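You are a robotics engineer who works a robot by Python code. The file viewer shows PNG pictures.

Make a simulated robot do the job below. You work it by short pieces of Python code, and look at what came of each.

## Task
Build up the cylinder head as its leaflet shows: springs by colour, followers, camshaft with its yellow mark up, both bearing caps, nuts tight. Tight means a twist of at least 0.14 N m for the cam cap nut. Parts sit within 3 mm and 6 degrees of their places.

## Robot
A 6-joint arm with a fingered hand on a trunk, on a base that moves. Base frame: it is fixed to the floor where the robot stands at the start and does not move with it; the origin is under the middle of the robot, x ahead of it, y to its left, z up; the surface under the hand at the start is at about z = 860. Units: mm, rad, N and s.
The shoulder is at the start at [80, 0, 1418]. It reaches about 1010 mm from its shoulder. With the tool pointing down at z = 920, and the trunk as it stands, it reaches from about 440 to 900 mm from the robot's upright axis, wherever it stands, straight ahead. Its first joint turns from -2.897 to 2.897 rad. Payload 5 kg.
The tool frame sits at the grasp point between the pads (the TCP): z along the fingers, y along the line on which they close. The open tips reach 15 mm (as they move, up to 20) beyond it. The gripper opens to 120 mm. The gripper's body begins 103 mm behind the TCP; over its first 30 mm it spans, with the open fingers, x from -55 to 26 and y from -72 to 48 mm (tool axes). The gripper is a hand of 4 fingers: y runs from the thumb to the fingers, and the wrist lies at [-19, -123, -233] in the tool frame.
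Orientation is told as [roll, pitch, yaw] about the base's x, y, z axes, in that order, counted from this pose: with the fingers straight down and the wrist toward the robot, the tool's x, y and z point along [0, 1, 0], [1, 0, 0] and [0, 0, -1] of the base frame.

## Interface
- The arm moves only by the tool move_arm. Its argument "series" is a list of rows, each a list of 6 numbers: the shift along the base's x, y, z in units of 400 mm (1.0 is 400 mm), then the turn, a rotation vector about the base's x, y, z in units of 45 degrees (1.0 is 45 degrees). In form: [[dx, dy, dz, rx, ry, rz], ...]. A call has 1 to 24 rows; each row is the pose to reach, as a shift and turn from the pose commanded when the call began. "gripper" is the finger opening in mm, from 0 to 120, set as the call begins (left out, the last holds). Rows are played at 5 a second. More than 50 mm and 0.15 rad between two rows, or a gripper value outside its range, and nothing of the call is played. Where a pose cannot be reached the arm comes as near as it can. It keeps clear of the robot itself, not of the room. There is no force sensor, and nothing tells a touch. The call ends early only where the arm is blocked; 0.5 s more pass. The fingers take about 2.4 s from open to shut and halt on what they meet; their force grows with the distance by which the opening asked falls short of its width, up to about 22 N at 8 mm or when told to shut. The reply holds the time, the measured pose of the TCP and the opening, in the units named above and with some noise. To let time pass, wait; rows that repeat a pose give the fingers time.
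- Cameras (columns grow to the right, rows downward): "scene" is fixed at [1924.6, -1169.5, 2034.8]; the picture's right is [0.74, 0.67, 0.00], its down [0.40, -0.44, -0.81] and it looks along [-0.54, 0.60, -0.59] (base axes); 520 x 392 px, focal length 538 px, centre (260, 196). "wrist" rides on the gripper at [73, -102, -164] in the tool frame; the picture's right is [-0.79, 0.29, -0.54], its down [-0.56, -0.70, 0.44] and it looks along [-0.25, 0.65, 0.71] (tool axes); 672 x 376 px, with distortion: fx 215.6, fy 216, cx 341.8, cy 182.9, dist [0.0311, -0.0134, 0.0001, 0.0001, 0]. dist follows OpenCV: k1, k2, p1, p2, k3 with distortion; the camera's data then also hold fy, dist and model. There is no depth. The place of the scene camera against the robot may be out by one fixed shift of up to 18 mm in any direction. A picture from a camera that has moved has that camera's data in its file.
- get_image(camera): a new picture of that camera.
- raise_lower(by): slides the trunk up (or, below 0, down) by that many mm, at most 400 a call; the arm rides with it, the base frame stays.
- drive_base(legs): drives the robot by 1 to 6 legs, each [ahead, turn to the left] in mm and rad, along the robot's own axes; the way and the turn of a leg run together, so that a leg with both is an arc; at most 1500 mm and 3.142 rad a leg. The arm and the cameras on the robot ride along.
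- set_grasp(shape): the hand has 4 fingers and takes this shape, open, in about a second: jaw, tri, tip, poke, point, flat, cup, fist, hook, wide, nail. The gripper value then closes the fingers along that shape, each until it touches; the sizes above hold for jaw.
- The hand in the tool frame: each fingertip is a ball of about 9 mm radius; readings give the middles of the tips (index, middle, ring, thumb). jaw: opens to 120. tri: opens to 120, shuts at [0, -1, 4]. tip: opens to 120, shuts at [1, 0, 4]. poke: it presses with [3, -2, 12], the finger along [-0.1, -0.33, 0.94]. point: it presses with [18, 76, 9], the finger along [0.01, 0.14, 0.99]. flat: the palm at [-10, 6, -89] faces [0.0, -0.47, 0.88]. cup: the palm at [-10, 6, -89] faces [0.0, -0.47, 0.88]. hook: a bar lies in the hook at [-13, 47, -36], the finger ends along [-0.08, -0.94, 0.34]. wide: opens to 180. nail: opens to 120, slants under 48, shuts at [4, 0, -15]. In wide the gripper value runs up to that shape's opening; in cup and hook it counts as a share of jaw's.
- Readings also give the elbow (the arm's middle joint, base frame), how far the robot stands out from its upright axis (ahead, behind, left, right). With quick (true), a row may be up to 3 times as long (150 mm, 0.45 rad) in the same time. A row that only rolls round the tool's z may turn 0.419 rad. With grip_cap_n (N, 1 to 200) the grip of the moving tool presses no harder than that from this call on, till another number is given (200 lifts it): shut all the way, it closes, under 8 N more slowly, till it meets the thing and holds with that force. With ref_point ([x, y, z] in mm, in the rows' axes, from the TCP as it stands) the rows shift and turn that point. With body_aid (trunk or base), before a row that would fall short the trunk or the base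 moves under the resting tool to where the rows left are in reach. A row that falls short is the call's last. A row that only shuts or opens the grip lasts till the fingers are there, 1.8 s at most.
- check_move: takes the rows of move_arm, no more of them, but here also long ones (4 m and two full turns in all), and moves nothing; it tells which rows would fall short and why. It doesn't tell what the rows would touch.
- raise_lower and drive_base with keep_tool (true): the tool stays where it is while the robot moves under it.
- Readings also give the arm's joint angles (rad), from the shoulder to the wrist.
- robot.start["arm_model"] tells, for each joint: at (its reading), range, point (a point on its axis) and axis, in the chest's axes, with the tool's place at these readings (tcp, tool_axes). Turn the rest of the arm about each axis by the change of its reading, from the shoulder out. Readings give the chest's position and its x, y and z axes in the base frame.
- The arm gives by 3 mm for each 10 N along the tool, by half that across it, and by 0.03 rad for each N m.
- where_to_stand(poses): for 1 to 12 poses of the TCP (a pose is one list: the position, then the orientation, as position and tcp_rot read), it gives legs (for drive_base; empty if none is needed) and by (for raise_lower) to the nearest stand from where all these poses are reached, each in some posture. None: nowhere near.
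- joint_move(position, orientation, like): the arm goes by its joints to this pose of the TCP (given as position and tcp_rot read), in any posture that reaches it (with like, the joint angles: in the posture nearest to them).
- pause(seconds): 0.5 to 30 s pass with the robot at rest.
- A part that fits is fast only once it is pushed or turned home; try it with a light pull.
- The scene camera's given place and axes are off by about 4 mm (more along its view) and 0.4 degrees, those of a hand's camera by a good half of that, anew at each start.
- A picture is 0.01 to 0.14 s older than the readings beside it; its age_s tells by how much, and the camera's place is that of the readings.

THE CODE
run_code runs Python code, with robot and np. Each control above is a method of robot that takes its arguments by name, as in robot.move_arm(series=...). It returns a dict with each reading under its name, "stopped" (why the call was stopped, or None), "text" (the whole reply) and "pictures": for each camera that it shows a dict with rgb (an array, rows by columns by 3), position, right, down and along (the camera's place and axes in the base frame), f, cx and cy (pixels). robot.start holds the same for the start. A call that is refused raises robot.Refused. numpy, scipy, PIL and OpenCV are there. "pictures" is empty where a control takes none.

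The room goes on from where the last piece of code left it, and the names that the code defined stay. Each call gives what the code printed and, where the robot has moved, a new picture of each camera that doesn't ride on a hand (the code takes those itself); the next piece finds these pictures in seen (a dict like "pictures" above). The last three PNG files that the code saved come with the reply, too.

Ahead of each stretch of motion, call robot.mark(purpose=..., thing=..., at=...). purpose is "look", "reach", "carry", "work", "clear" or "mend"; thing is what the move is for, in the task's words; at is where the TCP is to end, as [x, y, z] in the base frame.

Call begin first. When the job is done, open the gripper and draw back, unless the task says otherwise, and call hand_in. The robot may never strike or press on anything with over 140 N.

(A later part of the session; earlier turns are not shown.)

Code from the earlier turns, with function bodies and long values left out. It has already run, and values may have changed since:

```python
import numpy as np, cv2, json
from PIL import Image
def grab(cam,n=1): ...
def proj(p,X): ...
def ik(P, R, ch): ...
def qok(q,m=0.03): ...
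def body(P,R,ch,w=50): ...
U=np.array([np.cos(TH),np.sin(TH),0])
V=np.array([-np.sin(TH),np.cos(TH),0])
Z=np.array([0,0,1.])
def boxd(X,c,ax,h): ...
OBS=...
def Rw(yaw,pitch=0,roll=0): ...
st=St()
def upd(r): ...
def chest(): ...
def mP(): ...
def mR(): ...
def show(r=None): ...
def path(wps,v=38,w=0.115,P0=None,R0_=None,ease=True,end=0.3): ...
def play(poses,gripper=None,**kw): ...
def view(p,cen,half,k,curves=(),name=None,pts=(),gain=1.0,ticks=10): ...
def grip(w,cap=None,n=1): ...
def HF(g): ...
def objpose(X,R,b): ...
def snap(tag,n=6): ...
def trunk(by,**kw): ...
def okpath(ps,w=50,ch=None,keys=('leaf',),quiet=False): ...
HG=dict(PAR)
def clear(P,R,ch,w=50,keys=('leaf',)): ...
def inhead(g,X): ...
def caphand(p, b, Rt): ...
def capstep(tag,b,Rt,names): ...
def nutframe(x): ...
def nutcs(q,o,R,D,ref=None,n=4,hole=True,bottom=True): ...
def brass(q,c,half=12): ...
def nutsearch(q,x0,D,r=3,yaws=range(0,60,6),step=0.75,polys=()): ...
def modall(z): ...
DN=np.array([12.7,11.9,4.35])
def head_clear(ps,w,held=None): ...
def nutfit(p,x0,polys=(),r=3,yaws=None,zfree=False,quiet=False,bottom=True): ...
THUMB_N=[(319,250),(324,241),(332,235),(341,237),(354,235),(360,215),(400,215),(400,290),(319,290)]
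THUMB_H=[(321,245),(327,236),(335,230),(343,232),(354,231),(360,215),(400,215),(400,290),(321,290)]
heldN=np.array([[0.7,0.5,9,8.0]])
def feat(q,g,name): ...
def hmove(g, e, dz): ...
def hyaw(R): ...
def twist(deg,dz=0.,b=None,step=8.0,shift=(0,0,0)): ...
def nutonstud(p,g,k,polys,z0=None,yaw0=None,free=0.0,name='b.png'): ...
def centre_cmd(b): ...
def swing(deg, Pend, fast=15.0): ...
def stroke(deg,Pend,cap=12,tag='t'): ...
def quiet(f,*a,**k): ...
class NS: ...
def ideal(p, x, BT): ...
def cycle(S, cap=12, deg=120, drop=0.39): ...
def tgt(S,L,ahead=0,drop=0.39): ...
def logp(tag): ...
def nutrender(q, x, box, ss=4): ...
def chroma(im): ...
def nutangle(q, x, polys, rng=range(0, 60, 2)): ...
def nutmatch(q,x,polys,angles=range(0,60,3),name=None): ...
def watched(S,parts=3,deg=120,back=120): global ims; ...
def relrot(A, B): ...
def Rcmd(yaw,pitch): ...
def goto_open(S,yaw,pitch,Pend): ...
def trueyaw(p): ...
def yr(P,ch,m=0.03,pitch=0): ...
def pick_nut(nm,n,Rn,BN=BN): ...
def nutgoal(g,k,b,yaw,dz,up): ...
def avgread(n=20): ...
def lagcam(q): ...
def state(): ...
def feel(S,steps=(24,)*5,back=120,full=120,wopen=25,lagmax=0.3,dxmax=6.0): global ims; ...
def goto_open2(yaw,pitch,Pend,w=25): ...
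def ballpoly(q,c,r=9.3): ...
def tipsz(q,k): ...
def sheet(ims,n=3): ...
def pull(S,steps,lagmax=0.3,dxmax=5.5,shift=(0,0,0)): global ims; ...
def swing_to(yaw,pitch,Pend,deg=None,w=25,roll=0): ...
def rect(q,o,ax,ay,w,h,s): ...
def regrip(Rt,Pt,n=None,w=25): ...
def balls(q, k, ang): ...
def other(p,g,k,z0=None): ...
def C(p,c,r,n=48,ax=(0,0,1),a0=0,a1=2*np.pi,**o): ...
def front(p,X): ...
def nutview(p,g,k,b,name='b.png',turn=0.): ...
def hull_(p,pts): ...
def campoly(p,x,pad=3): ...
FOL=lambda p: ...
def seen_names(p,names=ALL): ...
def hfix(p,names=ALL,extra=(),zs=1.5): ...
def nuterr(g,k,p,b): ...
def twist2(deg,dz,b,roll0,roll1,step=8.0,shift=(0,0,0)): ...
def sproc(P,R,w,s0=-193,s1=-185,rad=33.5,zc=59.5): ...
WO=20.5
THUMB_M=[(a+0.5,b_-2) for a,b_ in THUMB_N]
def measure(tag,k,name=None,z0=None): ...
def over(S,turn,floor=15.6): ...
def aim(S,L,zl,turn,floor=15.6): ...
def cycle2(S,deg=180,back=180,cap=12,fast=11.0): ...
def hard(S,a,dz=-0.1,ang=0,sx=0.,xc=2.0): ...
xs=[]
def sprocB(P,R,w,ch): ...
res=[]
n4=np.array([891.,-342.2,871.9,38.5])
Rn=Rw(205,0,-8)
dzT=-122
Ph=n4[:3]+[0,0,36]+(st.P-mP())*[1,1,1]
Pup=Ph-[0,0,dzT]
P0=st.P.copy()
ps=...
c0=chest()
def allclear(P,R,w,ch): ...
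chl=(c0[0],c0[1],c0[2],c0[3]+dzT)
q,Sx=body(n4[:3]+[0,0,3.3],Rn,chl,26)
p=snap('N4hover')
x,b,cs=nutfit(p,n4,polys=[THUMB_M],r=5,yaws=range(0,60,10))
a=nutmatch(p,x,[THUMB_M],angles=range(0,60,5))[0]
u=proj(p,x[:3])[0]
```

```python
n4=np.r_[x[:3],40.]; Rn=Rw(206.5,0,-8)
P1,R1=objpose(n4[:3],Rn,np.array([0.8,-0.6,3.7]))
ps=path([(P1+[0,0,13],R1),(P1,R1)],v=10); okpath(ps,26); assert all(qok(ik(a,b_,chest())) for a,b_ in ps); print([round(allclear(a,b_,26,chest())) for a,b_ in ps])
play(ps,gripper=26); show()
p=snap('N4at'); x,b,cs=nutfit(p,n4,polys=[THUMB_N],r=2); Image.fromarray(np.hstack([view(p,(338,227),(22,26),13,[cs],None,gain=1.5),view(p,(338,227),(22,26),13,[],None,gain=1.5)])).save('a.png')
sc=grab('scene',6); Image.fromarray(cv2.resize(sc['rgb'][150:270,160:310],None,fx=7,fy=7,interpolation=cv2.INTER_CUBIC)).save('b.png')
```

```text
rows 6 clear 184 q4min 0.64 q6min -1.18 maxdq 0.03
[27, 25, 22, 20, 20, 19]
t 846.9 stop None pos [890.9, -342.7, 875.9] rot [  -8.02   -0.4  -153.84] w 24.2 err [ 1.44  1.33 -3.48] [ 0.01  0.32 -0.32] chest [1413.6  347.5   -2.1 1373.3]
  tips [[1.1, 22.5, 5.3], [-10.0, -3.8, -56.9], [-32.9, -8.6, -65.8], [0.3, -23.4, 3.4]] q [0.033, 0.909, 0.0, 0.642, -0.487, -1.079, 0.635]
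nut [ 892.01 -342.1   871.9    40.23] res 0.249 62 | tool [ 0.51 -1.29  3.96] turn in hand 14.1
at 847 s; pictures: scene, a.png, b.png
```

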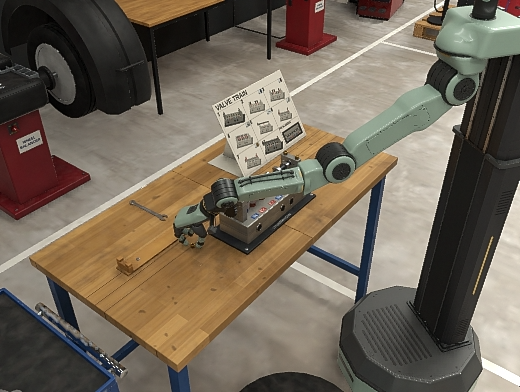

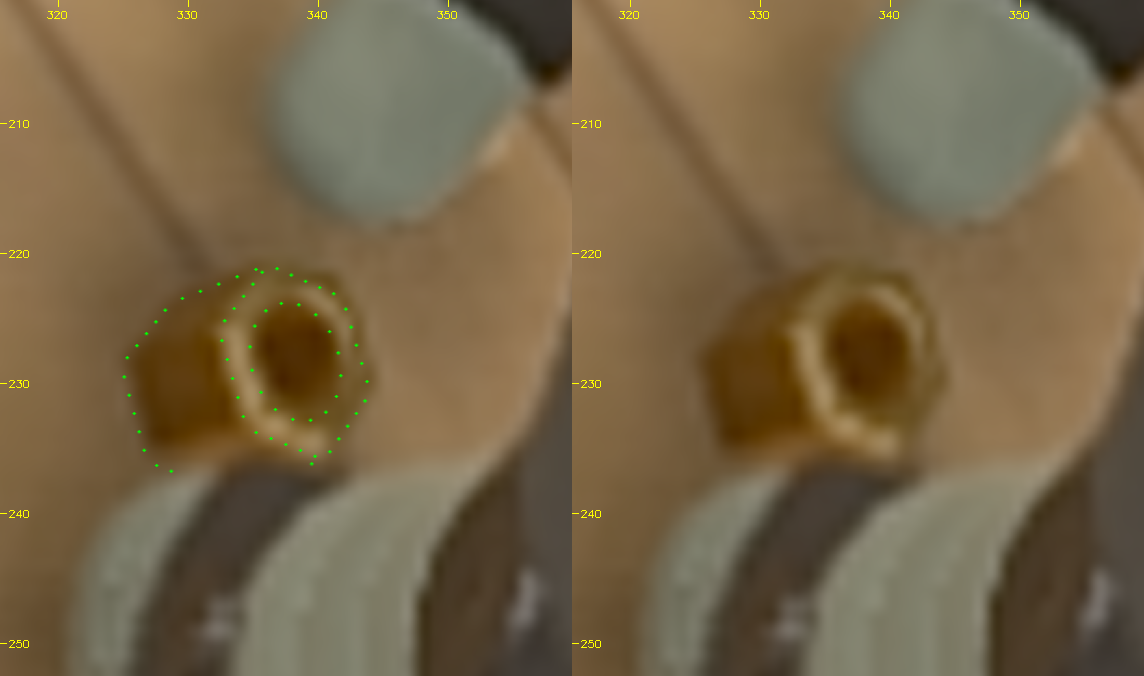

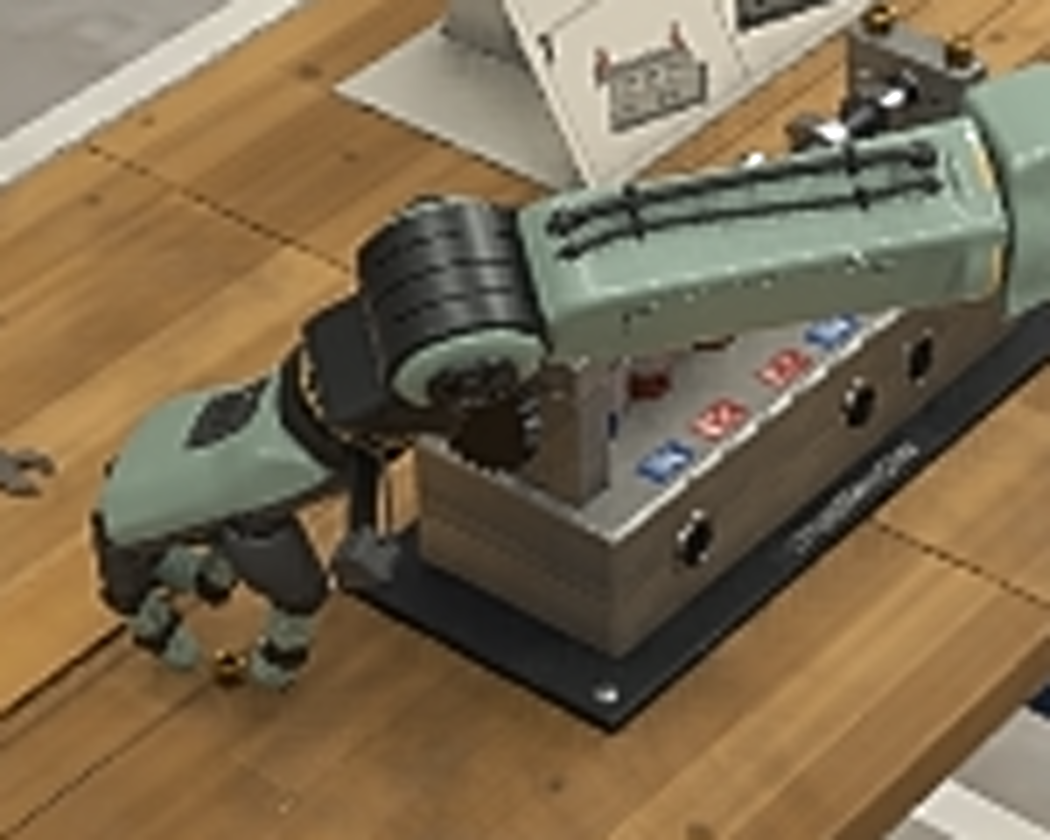

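```python
dd=b-np.array([0.8,-0.7,3.5]); print(dd)
play([(st.P+mR()@(dd*0.8),st.R)]*5,gripper=0,grip_cap_n=10); show()
p=snap('N4held'); x,b,cs=nutfit(p,x,polys=[THUMB_H],r=1.5,yaws=[x[3]-10,x[3]-5,x[3]])
Image.fromarray(np.hstack([view(p,(338,227),(22,26),13,[cs],None,gain=1.5),view(p,(338,227),(22,26),13,[],None,gain=1.5)])).save('a.png')
```

```text
[-0.29 -0.59  0.46]
t 848.4 stop None pos [890.9, -341.7, 875.4] rot [  -7.96   -0.4  -153.84] w 8.4 err [ 1.14  1.88 -3.64] [-0.04  0.3  -0.32] chest [1413.7  347.5   -2.1 1373.3]
  tips [[1.9, 13.8, 4.9], [-10.7, -4.2, -63.0], [-32.9, -7.6, -70.5], [-0.3, -14.0, 2.8]] q [0.033, 0.904, 0.0, 0.654, -0.487, -1.082, 0.634]
nut [ 891.86 -341.86  871.9    45.23] res 0.205 38 | tool [ 1.04 -0.82  3.38] turn in hand 19.1
at 848 s; pictures: scene, a.png
```

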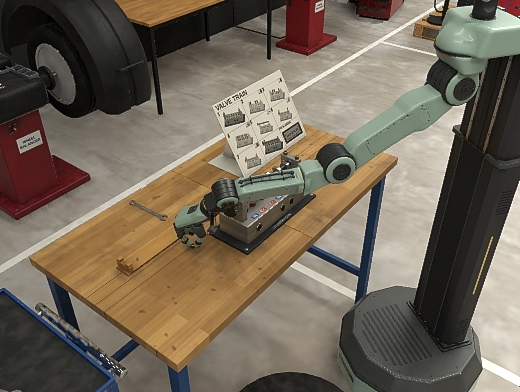

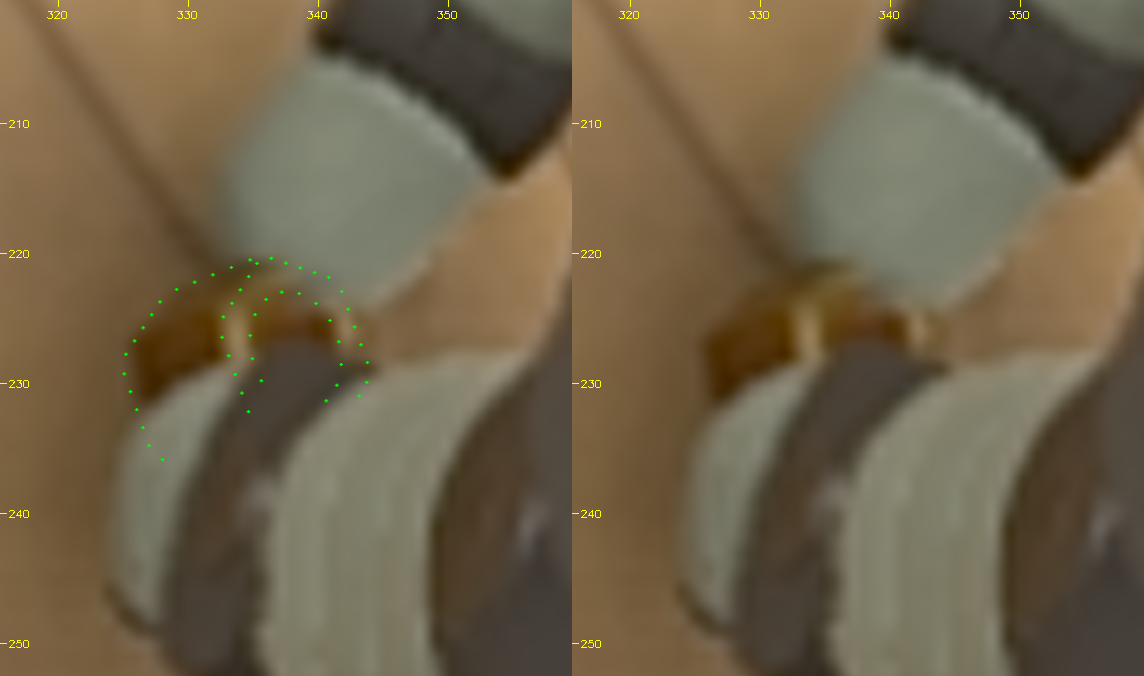

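```python
bN=b.copy(); upN=p['R'].T@Z; pheld=p; KS=(-1,-1)
robot.mark(purpose='carry',thing='cam cap nut',at=[float(v) for v in HF(HG)(-150,-24,100)])
trunk(72)
p=snap('N4up'); x0=np.r_[p['P']+p['R']@bN,hyaw(p['R'])+12]
x,b,cs=nutfit(p,x0,polys=[THUMB_H],r=1.0)
Image.fromarray(np.hstack([view(pheld,(338,227),(22,26),13,[],None,gain=1.5),view(p,(338,227),(22,26),13,[cs],None,gain=1.5)])).save('a.png')
print(yr(HF(HG)(-150,-24,96),chest()))
Pg,Rg=nutgoal(HG,KS,bN,318,8,upN); P0=st.P.copy()
ps=path([(P0+[0,2,55],Rw(216,0,-8)),(np.array([896,-315,1062.]),Rw(245,0,-8)),(np.array([915,-258,1085.]),Rw(282,0,-8)),(Pg+[-2,-4,13],Rw(312,0,-8)),(Pg,Rg)],v=42,w=0.13)
okpath(ps,12); print(head_clear(ps,12,heldN)); print([round(sprocB(a,b_,12,chest())) for a,b_ in ps]); print(all(qok(ik(a,b_,chest())) for a,b_ in ps))
```

```text
t 849.8 stop None pos [891.5, -342.7, 946.5] rot [  -8.02   -0.34 -154.01] w 8.2 err [ 1.74  0.88 -4.84] [ 0.04  0.27 -0.5 ] chest [1413.1  348.    -2.1 1445.6]
  tips [[2.8, 11.8, 5.9], [-10.8, -3.3, -70.4], [-32.5, -6.2, -78.4], [-0.3, -14.0, 2.8]] q [0.033, 0.906, 0.0, 0.644, -0.487, -1.079, 0.635]
nut [ 892.45 -342.77  943.    226.62] res 0.179 34 | tool [ 0.96 -0.85  3.39] turn in hand 20.6
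(139, 337, 198)
rows 18 clear 168 q4min 0.73 q6min -1.88 maxdq 0.18
[60, 57, 54, 53, 51, 47, 45, 41, 38, 37, 36, 32, 30, 28, 25, 20, 12, 7]
[61, 59, 59, 60, 59, 57, 55, 52, 50, 49, 43, 39, 35, 31, 27, 22, 14, 9]
True
at 850 s; pictures: scene, a.png
```

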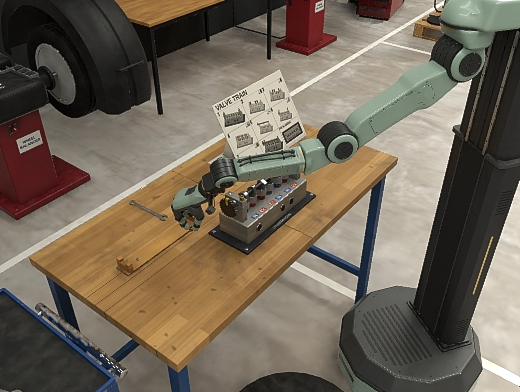

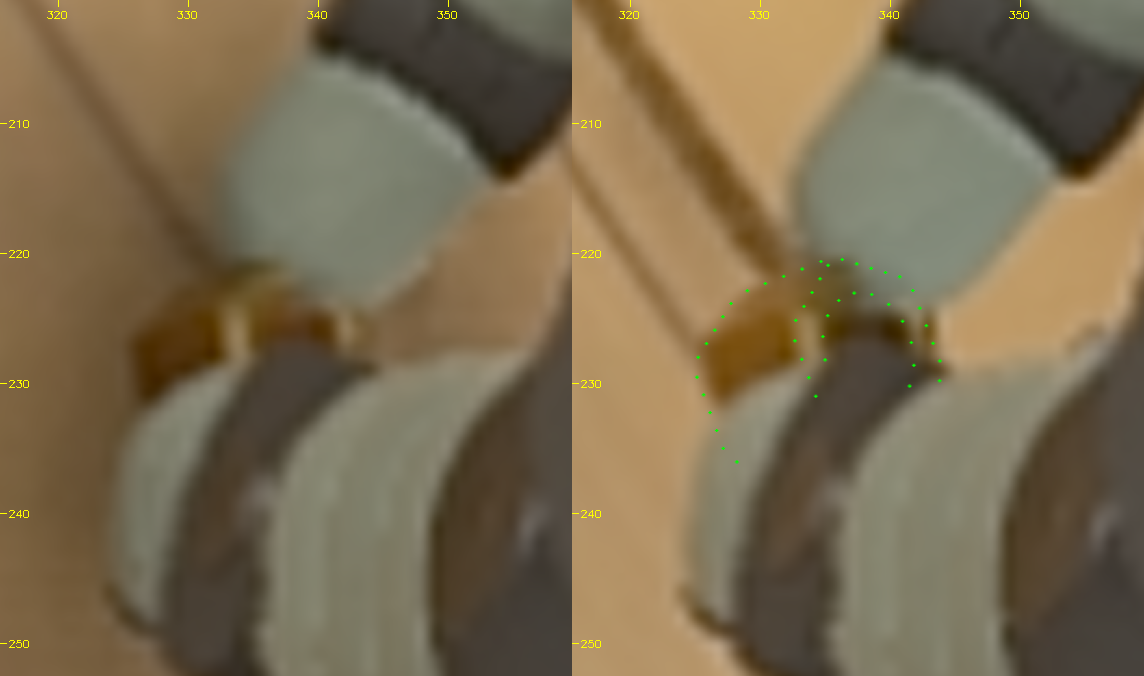

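```python
bN=np.array([1.0,-0.8,3.4])
Pg,Rg=nutgoal(HG,KS,bN,313,8,upN); Pg=Pg+[0,0,-1.0]
ps=path([(P0+[0,2,55],Rw(216,0,-8)),(np.array([896,-315,1062.]),Rw(244,0,-8)),(np.array([915,-258,1085.]),Rw(279,0,-8)),(Pg+[-2,-4,13],Rw(307,0,-8)),(Pg,Rg)],v=42,w=0.13)
assert all(qok(ik(a,b_,chest())) for a,b_ in ps) and min(head_clear(ps,12,heldN))>3
play(ps); show()
p=snap('N4over'); g=hfix(p); x,b,cs=nutfit(p,np.r_[p['P']+p['R']@bN,hyaw(p['R'])+16],polys=[THUMB_H],r=1.0); print(p['R']@upN); e=nuterr(g,KS,p,bN); nutview(p,g,KS,bN,turn=16)
```

```text
t 853.7 stop None pos [939.7, -212.6, 1055.9] rot [ -7.91  -0.4  -46.41] w 8.5 err [ 2.02  1.81 -5.15] [0.08 0.23 0.07] chest [1413.2  348.3   -2.1 1445.6]
  tips [[1.4, 12.9, 5.0], [-10.8, -3.3, -70.4], [-33.2, -4.8, -77.8], [-0.3, -14.0, 2.8]] q [0.386, 0.791, 0.0, 1.194, 0.695, -1.848, -1.477]
res [('N4over', 122, 0.24)]
head [953.85, -60.2, 944.82, 3.85]
nut [ 939.48 -209.84 1052.39  334.33] res 0.342 33 | tool [ 2.21 -2.18  3.22] turn in hand 20.7
[-0. -0.  1.]
  nut bottom - stud top (s,b,z) [-0.17 -0.44  7.97]
at 854 s; pictures: scene, b.png
```

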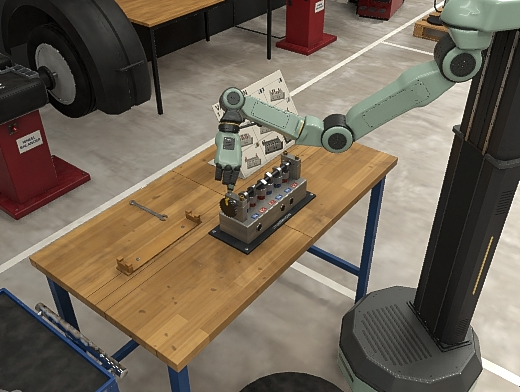

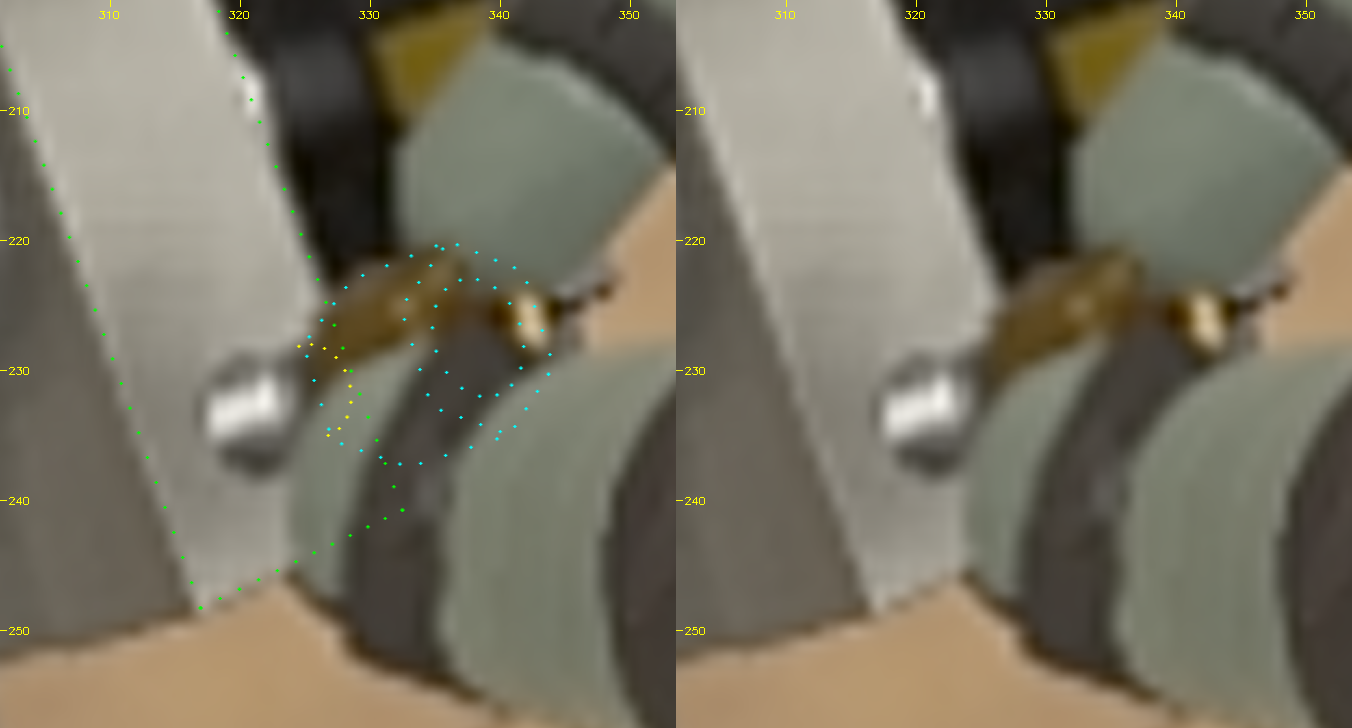

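```python
d=hmove(g,e*[.9,.9,1],2.0); P0=st.P.copy(); print(d)
play([(P0+d*t,st.R) for t in (0.3,0.75,1)]); show()
p=snap('N4low'); g=hfix(p); e=nuterr(g,KS,p,bN); nutview(p,g,KS,bN,turn=16)
```

```text
[ 0.38  0.18 -5.97]
t 854.6 stop None pos [940.6, -213.7, 1049.0] rot [ -7.79  -0.4  -46.52] w 8.5 err [ 2.54  0.53 -6.08] [ 0.16  0.15 -0.05] chest [1413.1  348.2   -2.1 1445.6]
  tips [[1.4, 12.9, 5.0], [-10.8, -3.3, -70.4], [-33.2, -4.8, -77.8], [-0.3, -14.0, 2.8]] q [0.386, 0.784, 0.0, 1.189, 0.693, -1.84, -1.482]
res [('N4low', 120, 0.21)]
head [954.68, -61.78, 943.87, 3.85]
  nut bottom - stud top (s,b,z) [ 0.33 -0.31  2.02]
at 855 s; pictures: scene, b.png
```

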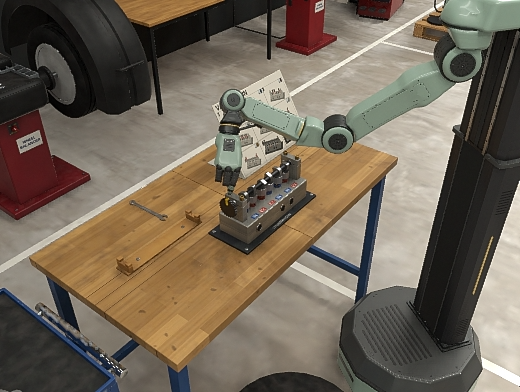

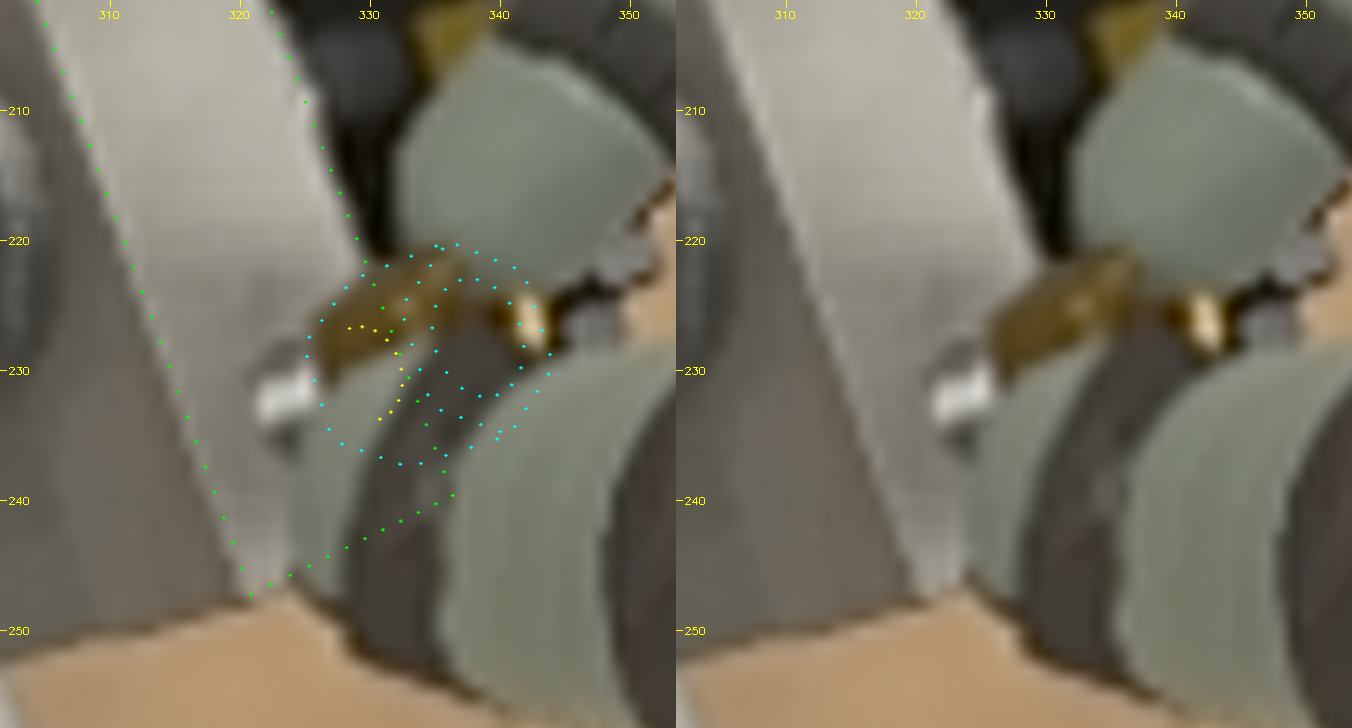

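```python
zlow=p['cP'][2]-(p['P'][2]-g['hz']-79.4)
d=hmove(g,e*[.7,.7,1],-4.2); P0=st.P.copy(); print(d)
ps=[(P0+np.r_[d[:2]*a,d[2]*b_],st.R) for a,b_ in [(0.8,0.15),(1,0.45),(1,0.8),(1,1)]]
play(ps); show()
p=snap('N4in'); g=hfix(p); e=nuterr(g,KS,p,bN); nutview(p,g,KS,bN,turn=16)
y0=hyaw(st.R); ps=twist2(148-y0,-0.6,np.array([1.0,-0.6,4.0]),-8,0,step=8.1)
okpath(ps,12); print(all(qok(ik(a,b_,chest())) for a,b_ in ps), min(sproc(a+(mP()-st.P),b_,8) for a,b_ in ps))
```

```text
[ 0.23 -0.21 -6.22]
t 855.5 stop None pos [940.4, -213.5, 1045.6] rot [ -7.96  -0.46 -46.41] w 9.0 err [ 2.11  0.95 -3.26] [-0.    0.23  0.07] chest [1412.6  347.8   -2.1 1446.4]
  tips [[2.1, 12.3, 4.4], [-10.8, -3.3, -70.4], [-33.2, -4.8, -77.8], [0.1, -14.5, 2.2]] q [0.386, 0.78, 0.0, 1.182, 0.691, -1.833, -1.489]
res [('N4in', 119, 0.21)]
head [954.02, -61.98, 944.01, 3.95]
  nut bottom - stud top (s,b,z) [ 0.69 -0.1  -1.52]
rows 23 clear 146 q4min 1.2 q6min -1.93 maxdq 0.14
True 8.7
at 856 s; pictures: scene, b.png
```

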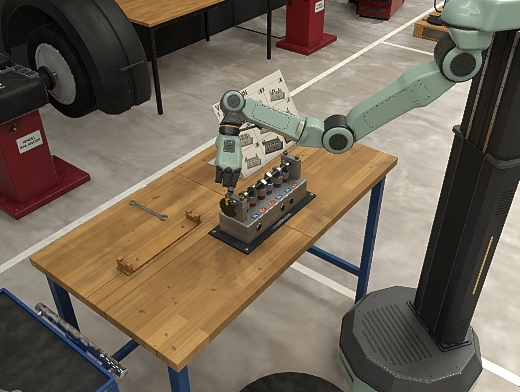

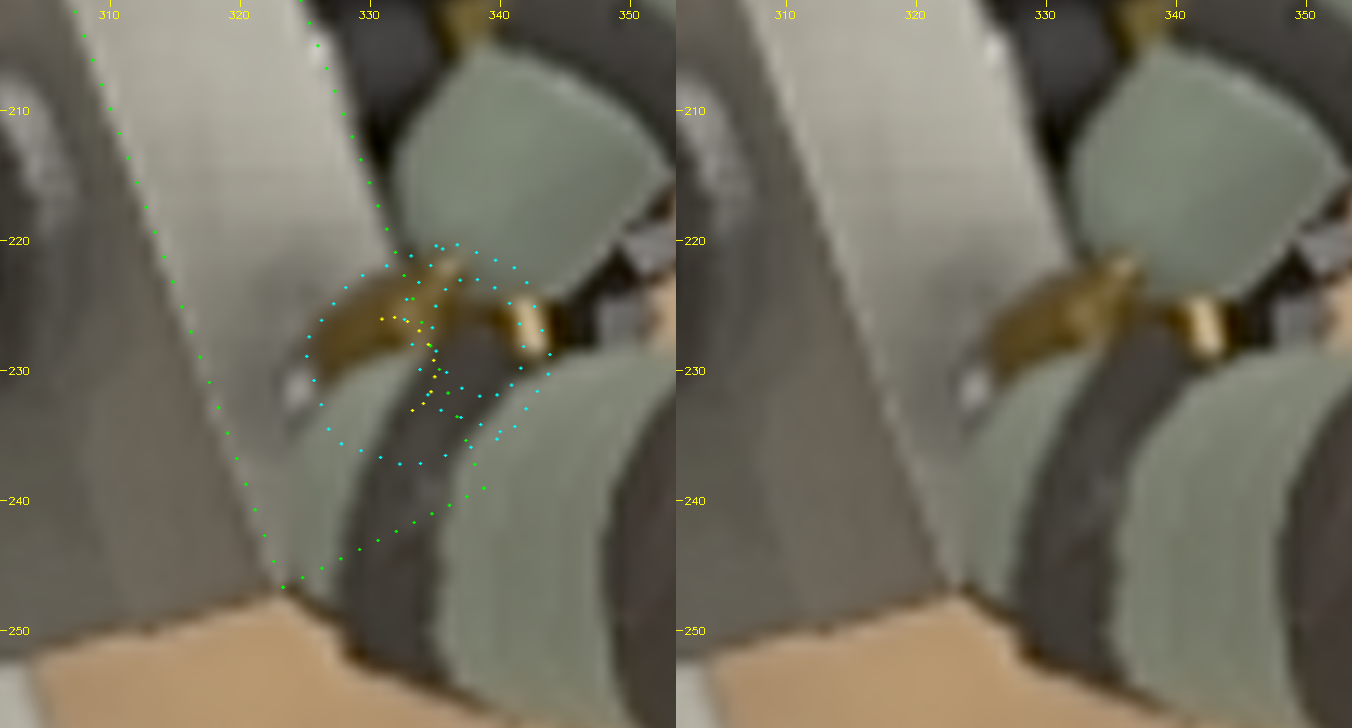

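```python
out=[]
for tag,k,tn in (('N1in',(1,-1),4),('N3in',(-1,1),8),('N4in',(-1,-1),15)):
    q_=[a for a in st.pics if a['tag']==tag][-1]; gg=quiet(hfix,q_); row=[]
    for gap in (4.8,6.8):
        X=HF(gg)(k[0]*150,k[1]*24,79.4+DN[1]+gap); cs=np.concatenate([c[1] for c in nutcs(q_,*nutframe(np.r_[X,hyaw(q_['R'])+tn]),DN)])
        row.append(view(q_,(334,226),(15,10),15,[cs],None,gain=1.7)); print(tag,gap,(q_['R'].T@(X-q_['P'])).round(1))
    row.append(view(q_,(334,226),(15,10),15,[],None,gain=1.7)); out.append(np.hstack(row))
Image.fromarray(np.vstack(out)).save('a.png')
```

```text
N1in 4.8 [ 0.7 -0.8  2.3]
N1in 6.8 [ 0.7 -0.9  0.3]
N3in 4.8 [1.5 1.2 5. ]
N3in 6.8 [1.3 1.2 3. ]
N4in 4.8 [ 0.9 -0.2  5.4]
N4in 6.8 [ 0.6 -0.2  3.4]
at 856 s; pictures: a.png
```

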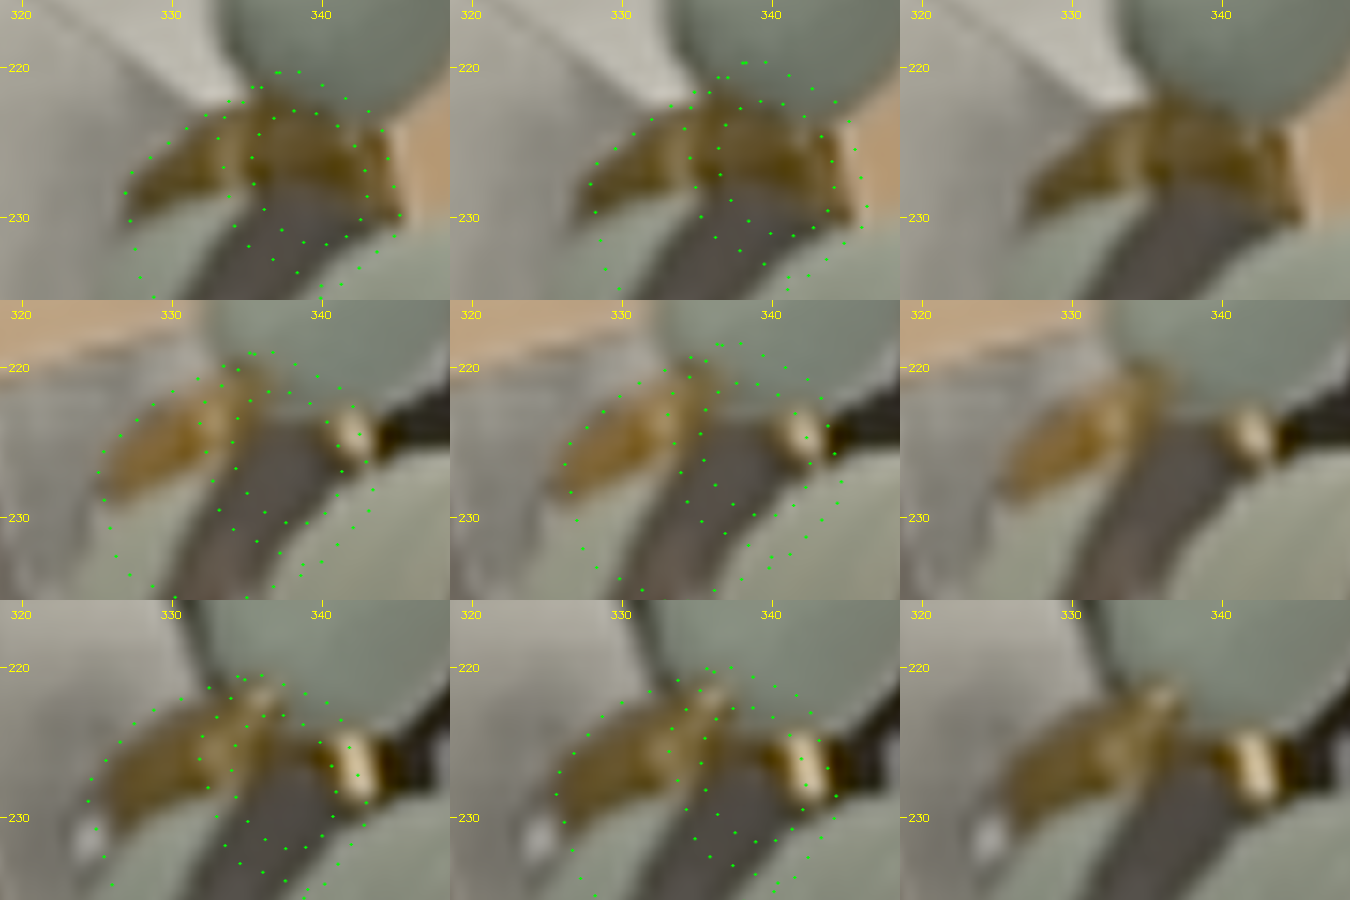

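```python
pin=p; gin=g; ps=twist2(148-y0,-0.2,np.array([0.8,-0.3,4.0]),-8,0,step=8.1,shift=-0.2*V)
robot.mark(purpose='work',thing='cam cap nut',at=[float(v) for v in ps[-1][0]])
ims=[]; play(ps); q=logp('N4t1'); gq=quiet(hfix,q); print(tipsz(q,KS), 'TCP over cap',q['P'][2]-gq['hz']-79.4)
row=[]
for gap in (4.3,6.3):
    X=HF(gq)(-150,-24,79.4+DN[1]+gap); cs=np.concatenate([c[1] for c in nutcs(q,*nutframe(np.r_[X,hyaw(q['R'])+10]),DN)])
    row.append(view(q,(334,226),(15,14),15,[cs],None,gain=1.7)); print(gap,(q['R'].T@(X-q['P'])).round(1))
row.append(view(q,(334,226),(15,14),15,[],None,gain=1.7)); Image.fromarray(np.hstack(row)).save('a.png')
```

```text
N4t1 tips [ 1.5 13.6  4.9] [  1.5 -14.6   3. ] w 9.0 yaw 147.94 yaw err -0.06 err [ 2.4  1.8 -3.3]
[array([  7.4, -11.3,  14.7]), array([-9.1, 11.6, 16.7])] TCP over cap 19.673266003756993
4.3 [0.9 0.2 3.5]
6.3 [0.9 0.2 1.5]
at 861 s; pictures: scene, a.png
```

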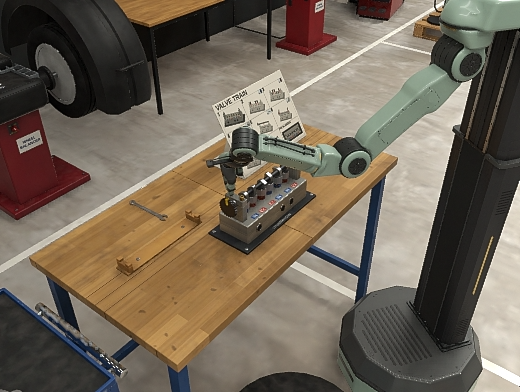

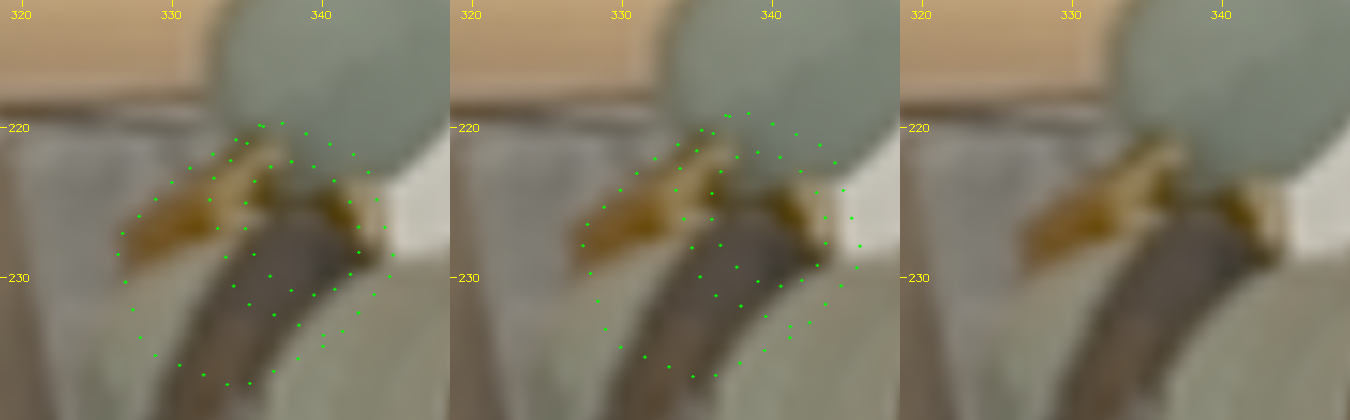

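```python
S=NS(); S.nm='N4'; S.k=KS; S.i=1; S.BT=np.array([0.7,-0.3,1.3]); S.turn=165; S.log=[]; S.Ls=[]; S.Le=[]
grip(WO); p,g,x,b,d=measure('N4o1',KS,name='b.png')
S.Le.append(np.r_[ideal(p,x,S.BT),S.turn]); S.log.append((1,d[0],x[2],d[1]%60)); S.ze=[p['cP'][2]-p['overcap']]; S.zs=[zlow]; S.g0=5.1
pl=[a for a in st.pics if a['tag']=='N4low'][-1]; gl=quiet(hfix,pl); Pi=ideal(pl,np.r_[HF(gl)(-150,-24,0)[:2],pl['P'][2]-1.3,0],S.BT); S.Ls=[np.r_[Pi,0]]
print(S.Le,S.Ls,S.zs,S.ze,st.P); print([ik(st.P,Rw(y,0),chest()).round(2)[[3,5]] for y in (148,300,315,328)])
```

```text
N4o1: gap 4.12 angle 34.3 tool [0.51 1.23 2.45] in hand 6.2 TCP over cap 18.5 (cmd z 1048.6) tips y 19.1 -18.9
[array([ 937.29, -212.48, 1047.43,  165.  ])] [array([ 938.1 , -214.15, 1055.17,    0.  ])] [np.float64(1029.351262749715)] [np.float64(1030.1173002214568)] [ 938.48 -213.45 1048.59]
[array([ 1.26, -1.93]), array([ 1.16, -1.8 ]), array([ 0.96, -1.87]), array([ 0.74, -1.91])]
at 862 s; pictures: scene, b.png
```

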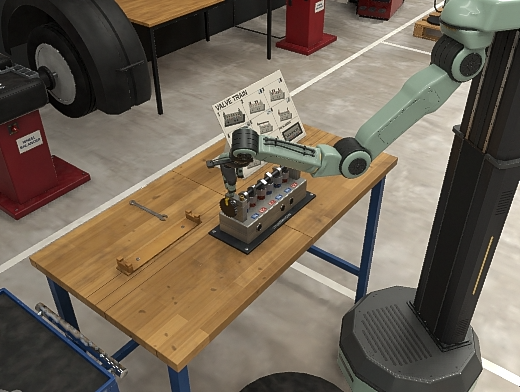

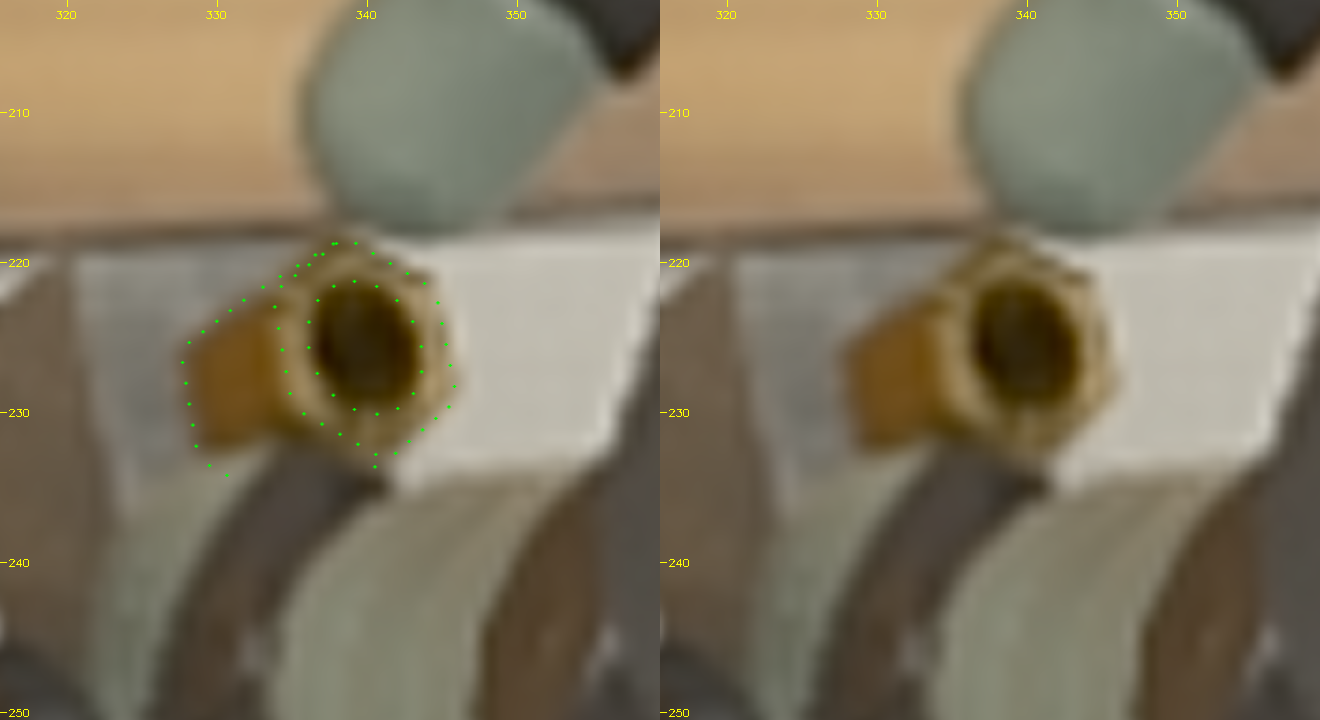

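```python
S.g0=4.9
for _ in range(3):
    a=cycle2(S)
    if a is None or not -3<a<16: break
print(S.turn,np.round(S.zs,1),np.round(S.ze,1))
```

```text
N4s2: gap 6.03 angle 33.2 tool [ 0.51 -1.17  1.22] in hand 5.1 TCP over cap 19.2 (cmd z 1047.1) tips y 18.9 -20.0
     turned: lag -0.06 dx 2.6 dy 26.7 err [ 1.7  2.1 -4.8]
  N4o2: gap 3.34 angle 32.6 tool [ 0.86 -0.83  1.88] in hand 4.6 TCP over cap 17.1 (cmd z 1047.2) tips y 20.5 -20.5
  N4s3: gap 4.70 angle 32.5 tool [ 0.82 -0.36  0.38] in hand 4.6 TCP over cap 17.0 (cmd z 1045.7) tips y 19.3 -20.5
     turned: lag 0.22 dx 2.9 dy 25.9 err [ 1.6  0.6 -6. ]
  N4o3: gap 2.83 angle 34.7 tool [ 0.68 -0.62  2.6 ] in hand 6.4 TCP over cap 17.3 (cmd z 1046.6) tips y 19.2 -21.0
  N4s4: gap 4.91 angle 34.3 tool [1.11 0.16 0.25] in hand 6.2 TCP over cap 17.1 (cmd z 1045.2) tips y 19.2 -21.0
     turned: lag -0.29 dx 2.5 dy 26.0 err [ 2.3  1.4 -5.4]
  N4o4: gap 1.83 angle 35.8 tool [ 0.43 -0.17  0.9 ] in hand 7.7 TCP over cap 14.6 (cmd z 1045.7) tips y 20.4 -20.7
705 [1029.4 1027.9 1028.8 1028.1] [1030.1 1030.1 1029.3 1031. ]
at 901 s; pictures: scene, b.png
```

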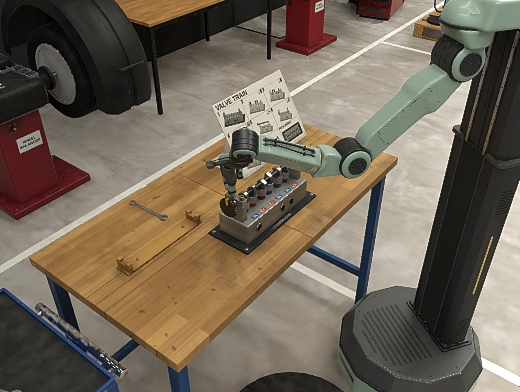

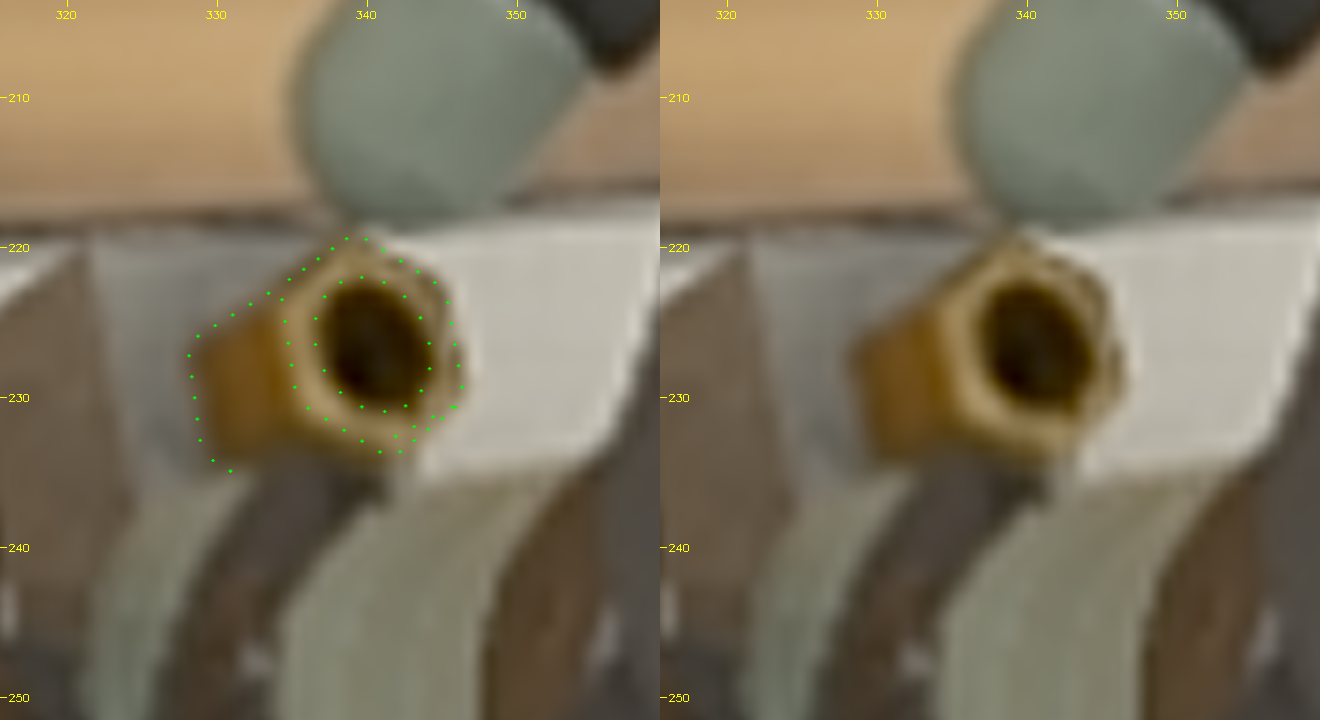

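```python
S.g0=5.3
for _ in range(4):
    a=cycle2(S)
    if a is None or not -3<a<16: break
print(S.turn,np.round(S.zs,1),np.round(S.ze,1))
```

```text
N4s5: gap 3.81 angle 34.6 tool [ 1.22 -1.53  0.02] in hand 6.6 TCP over cap 15.7 (cmd z 1044.8) tips y 20.4 -20.7
     turned: lag 0.11 dx 2.2 dy 27.1 err [ 1.1  2.  -6.6]
  N4o5: gap 1.79 angle 36.0 tool [ 0.4  -1.2   2.68] in hand 7.9 TCP over cap 16.4 (cmd z 1045.8) tips y 18.8 -20.2
  N4s6: gap 2.28 angle 34.0 tool [ 1.41 -0.    0.94] in hand 5.8 TCP over cap 15.1 (cmd z 1044.3) tips y 19.9 -20.2
     turned: lag 0.11 dx -0.2 dy 27.5 err [ 4.2  1.7 -5.4]
  N4o6: gap 0.58 angle 15.8 tool [ 1.75 -0.68  3.11] in hand -12.4 TCP over cap 15.6 (cmd z 1045.6) tips y 16.2 -16.8
1065 [1029.4 1027.9 1028.8 1028.1 1029.  1029.1] [1030.1 1030.1 1029.3 1031.  1029.4 1030. ]
at 932 s; pictures: scene, b.png
```

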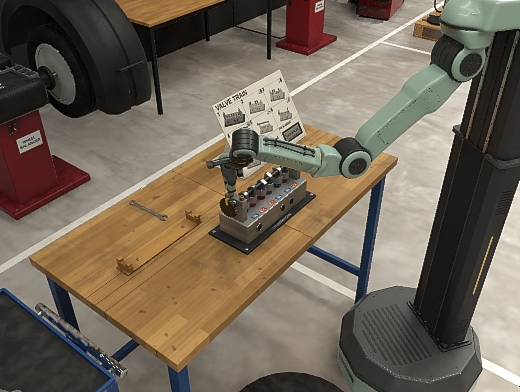

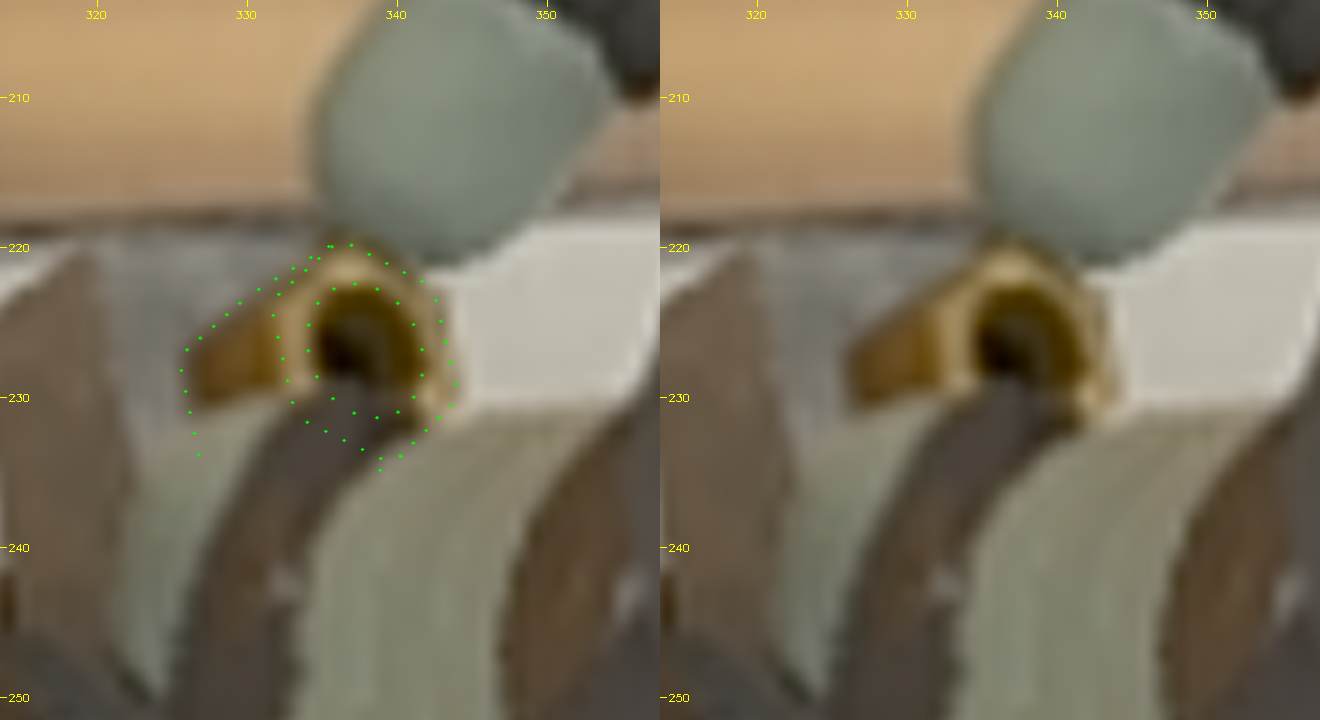

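```python
print([(r['time'],r['gripper_width']) for r in st.log[-8:]])
q=snap('N4o6b',4); Image.fromarray(np.hstack([view(p,(338,227),(22,26),13,[],None,gain=1.5),view(q,(338,227),(22,26),13,[],None,gain=1.5)])).save('a.png')
print(nutmatch(q,x,[THUMB_H],angles=range(0,60,5))[0], nutmatch(q,x,[[(a,b_-4) for a,b_ in THUMB_M]],angles=range(0,60,5))[0])
```

```text
[(904.7, 20.3), (909.8, 15.0), (915.1, 11.8), (916.6, 18.2), (920.9, 20.6), (926.0, 15.2), (931.2, 12.2), (932.5, 18.8)]
15.157157491984037 16.95720352307388
at 932 s; pictures: a.png
```

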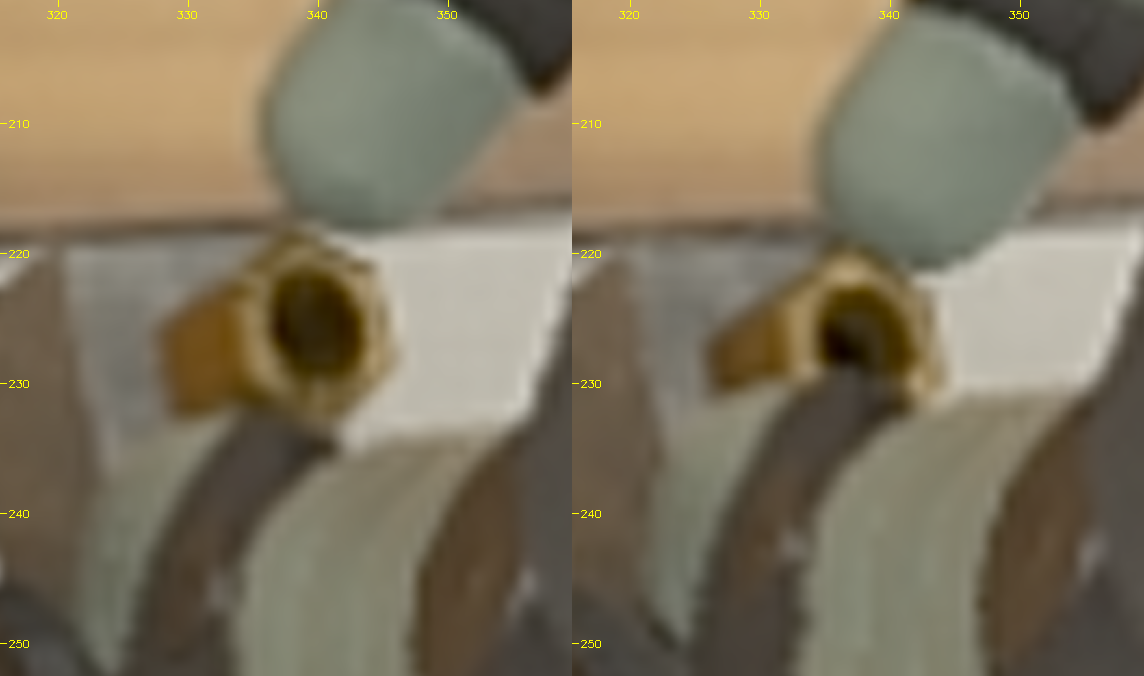

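```python
upd(robot.pause(seconds=0.5)); print(st.last['gripper_width'],st.last['fingertips']); p,g,x,b,d=measure('N4o6c',S.k,name='b.png')
```

```text
19.1 [[2.4, 16.2, 3.8], [-10.4, -2.7, -69.7], [-32.7, -4.9, -78.0], [1.5, -16.8, 2.9]]
  N4o6c: gap 0.82 angle 13.1 tool [ 1.69 -0.44  2.93] in hand -15.0 TCP over cap 15.7 (cmd z 1045.6) tips y 16.2 -16.8
at 933 s; pictures: scene, b.png
```

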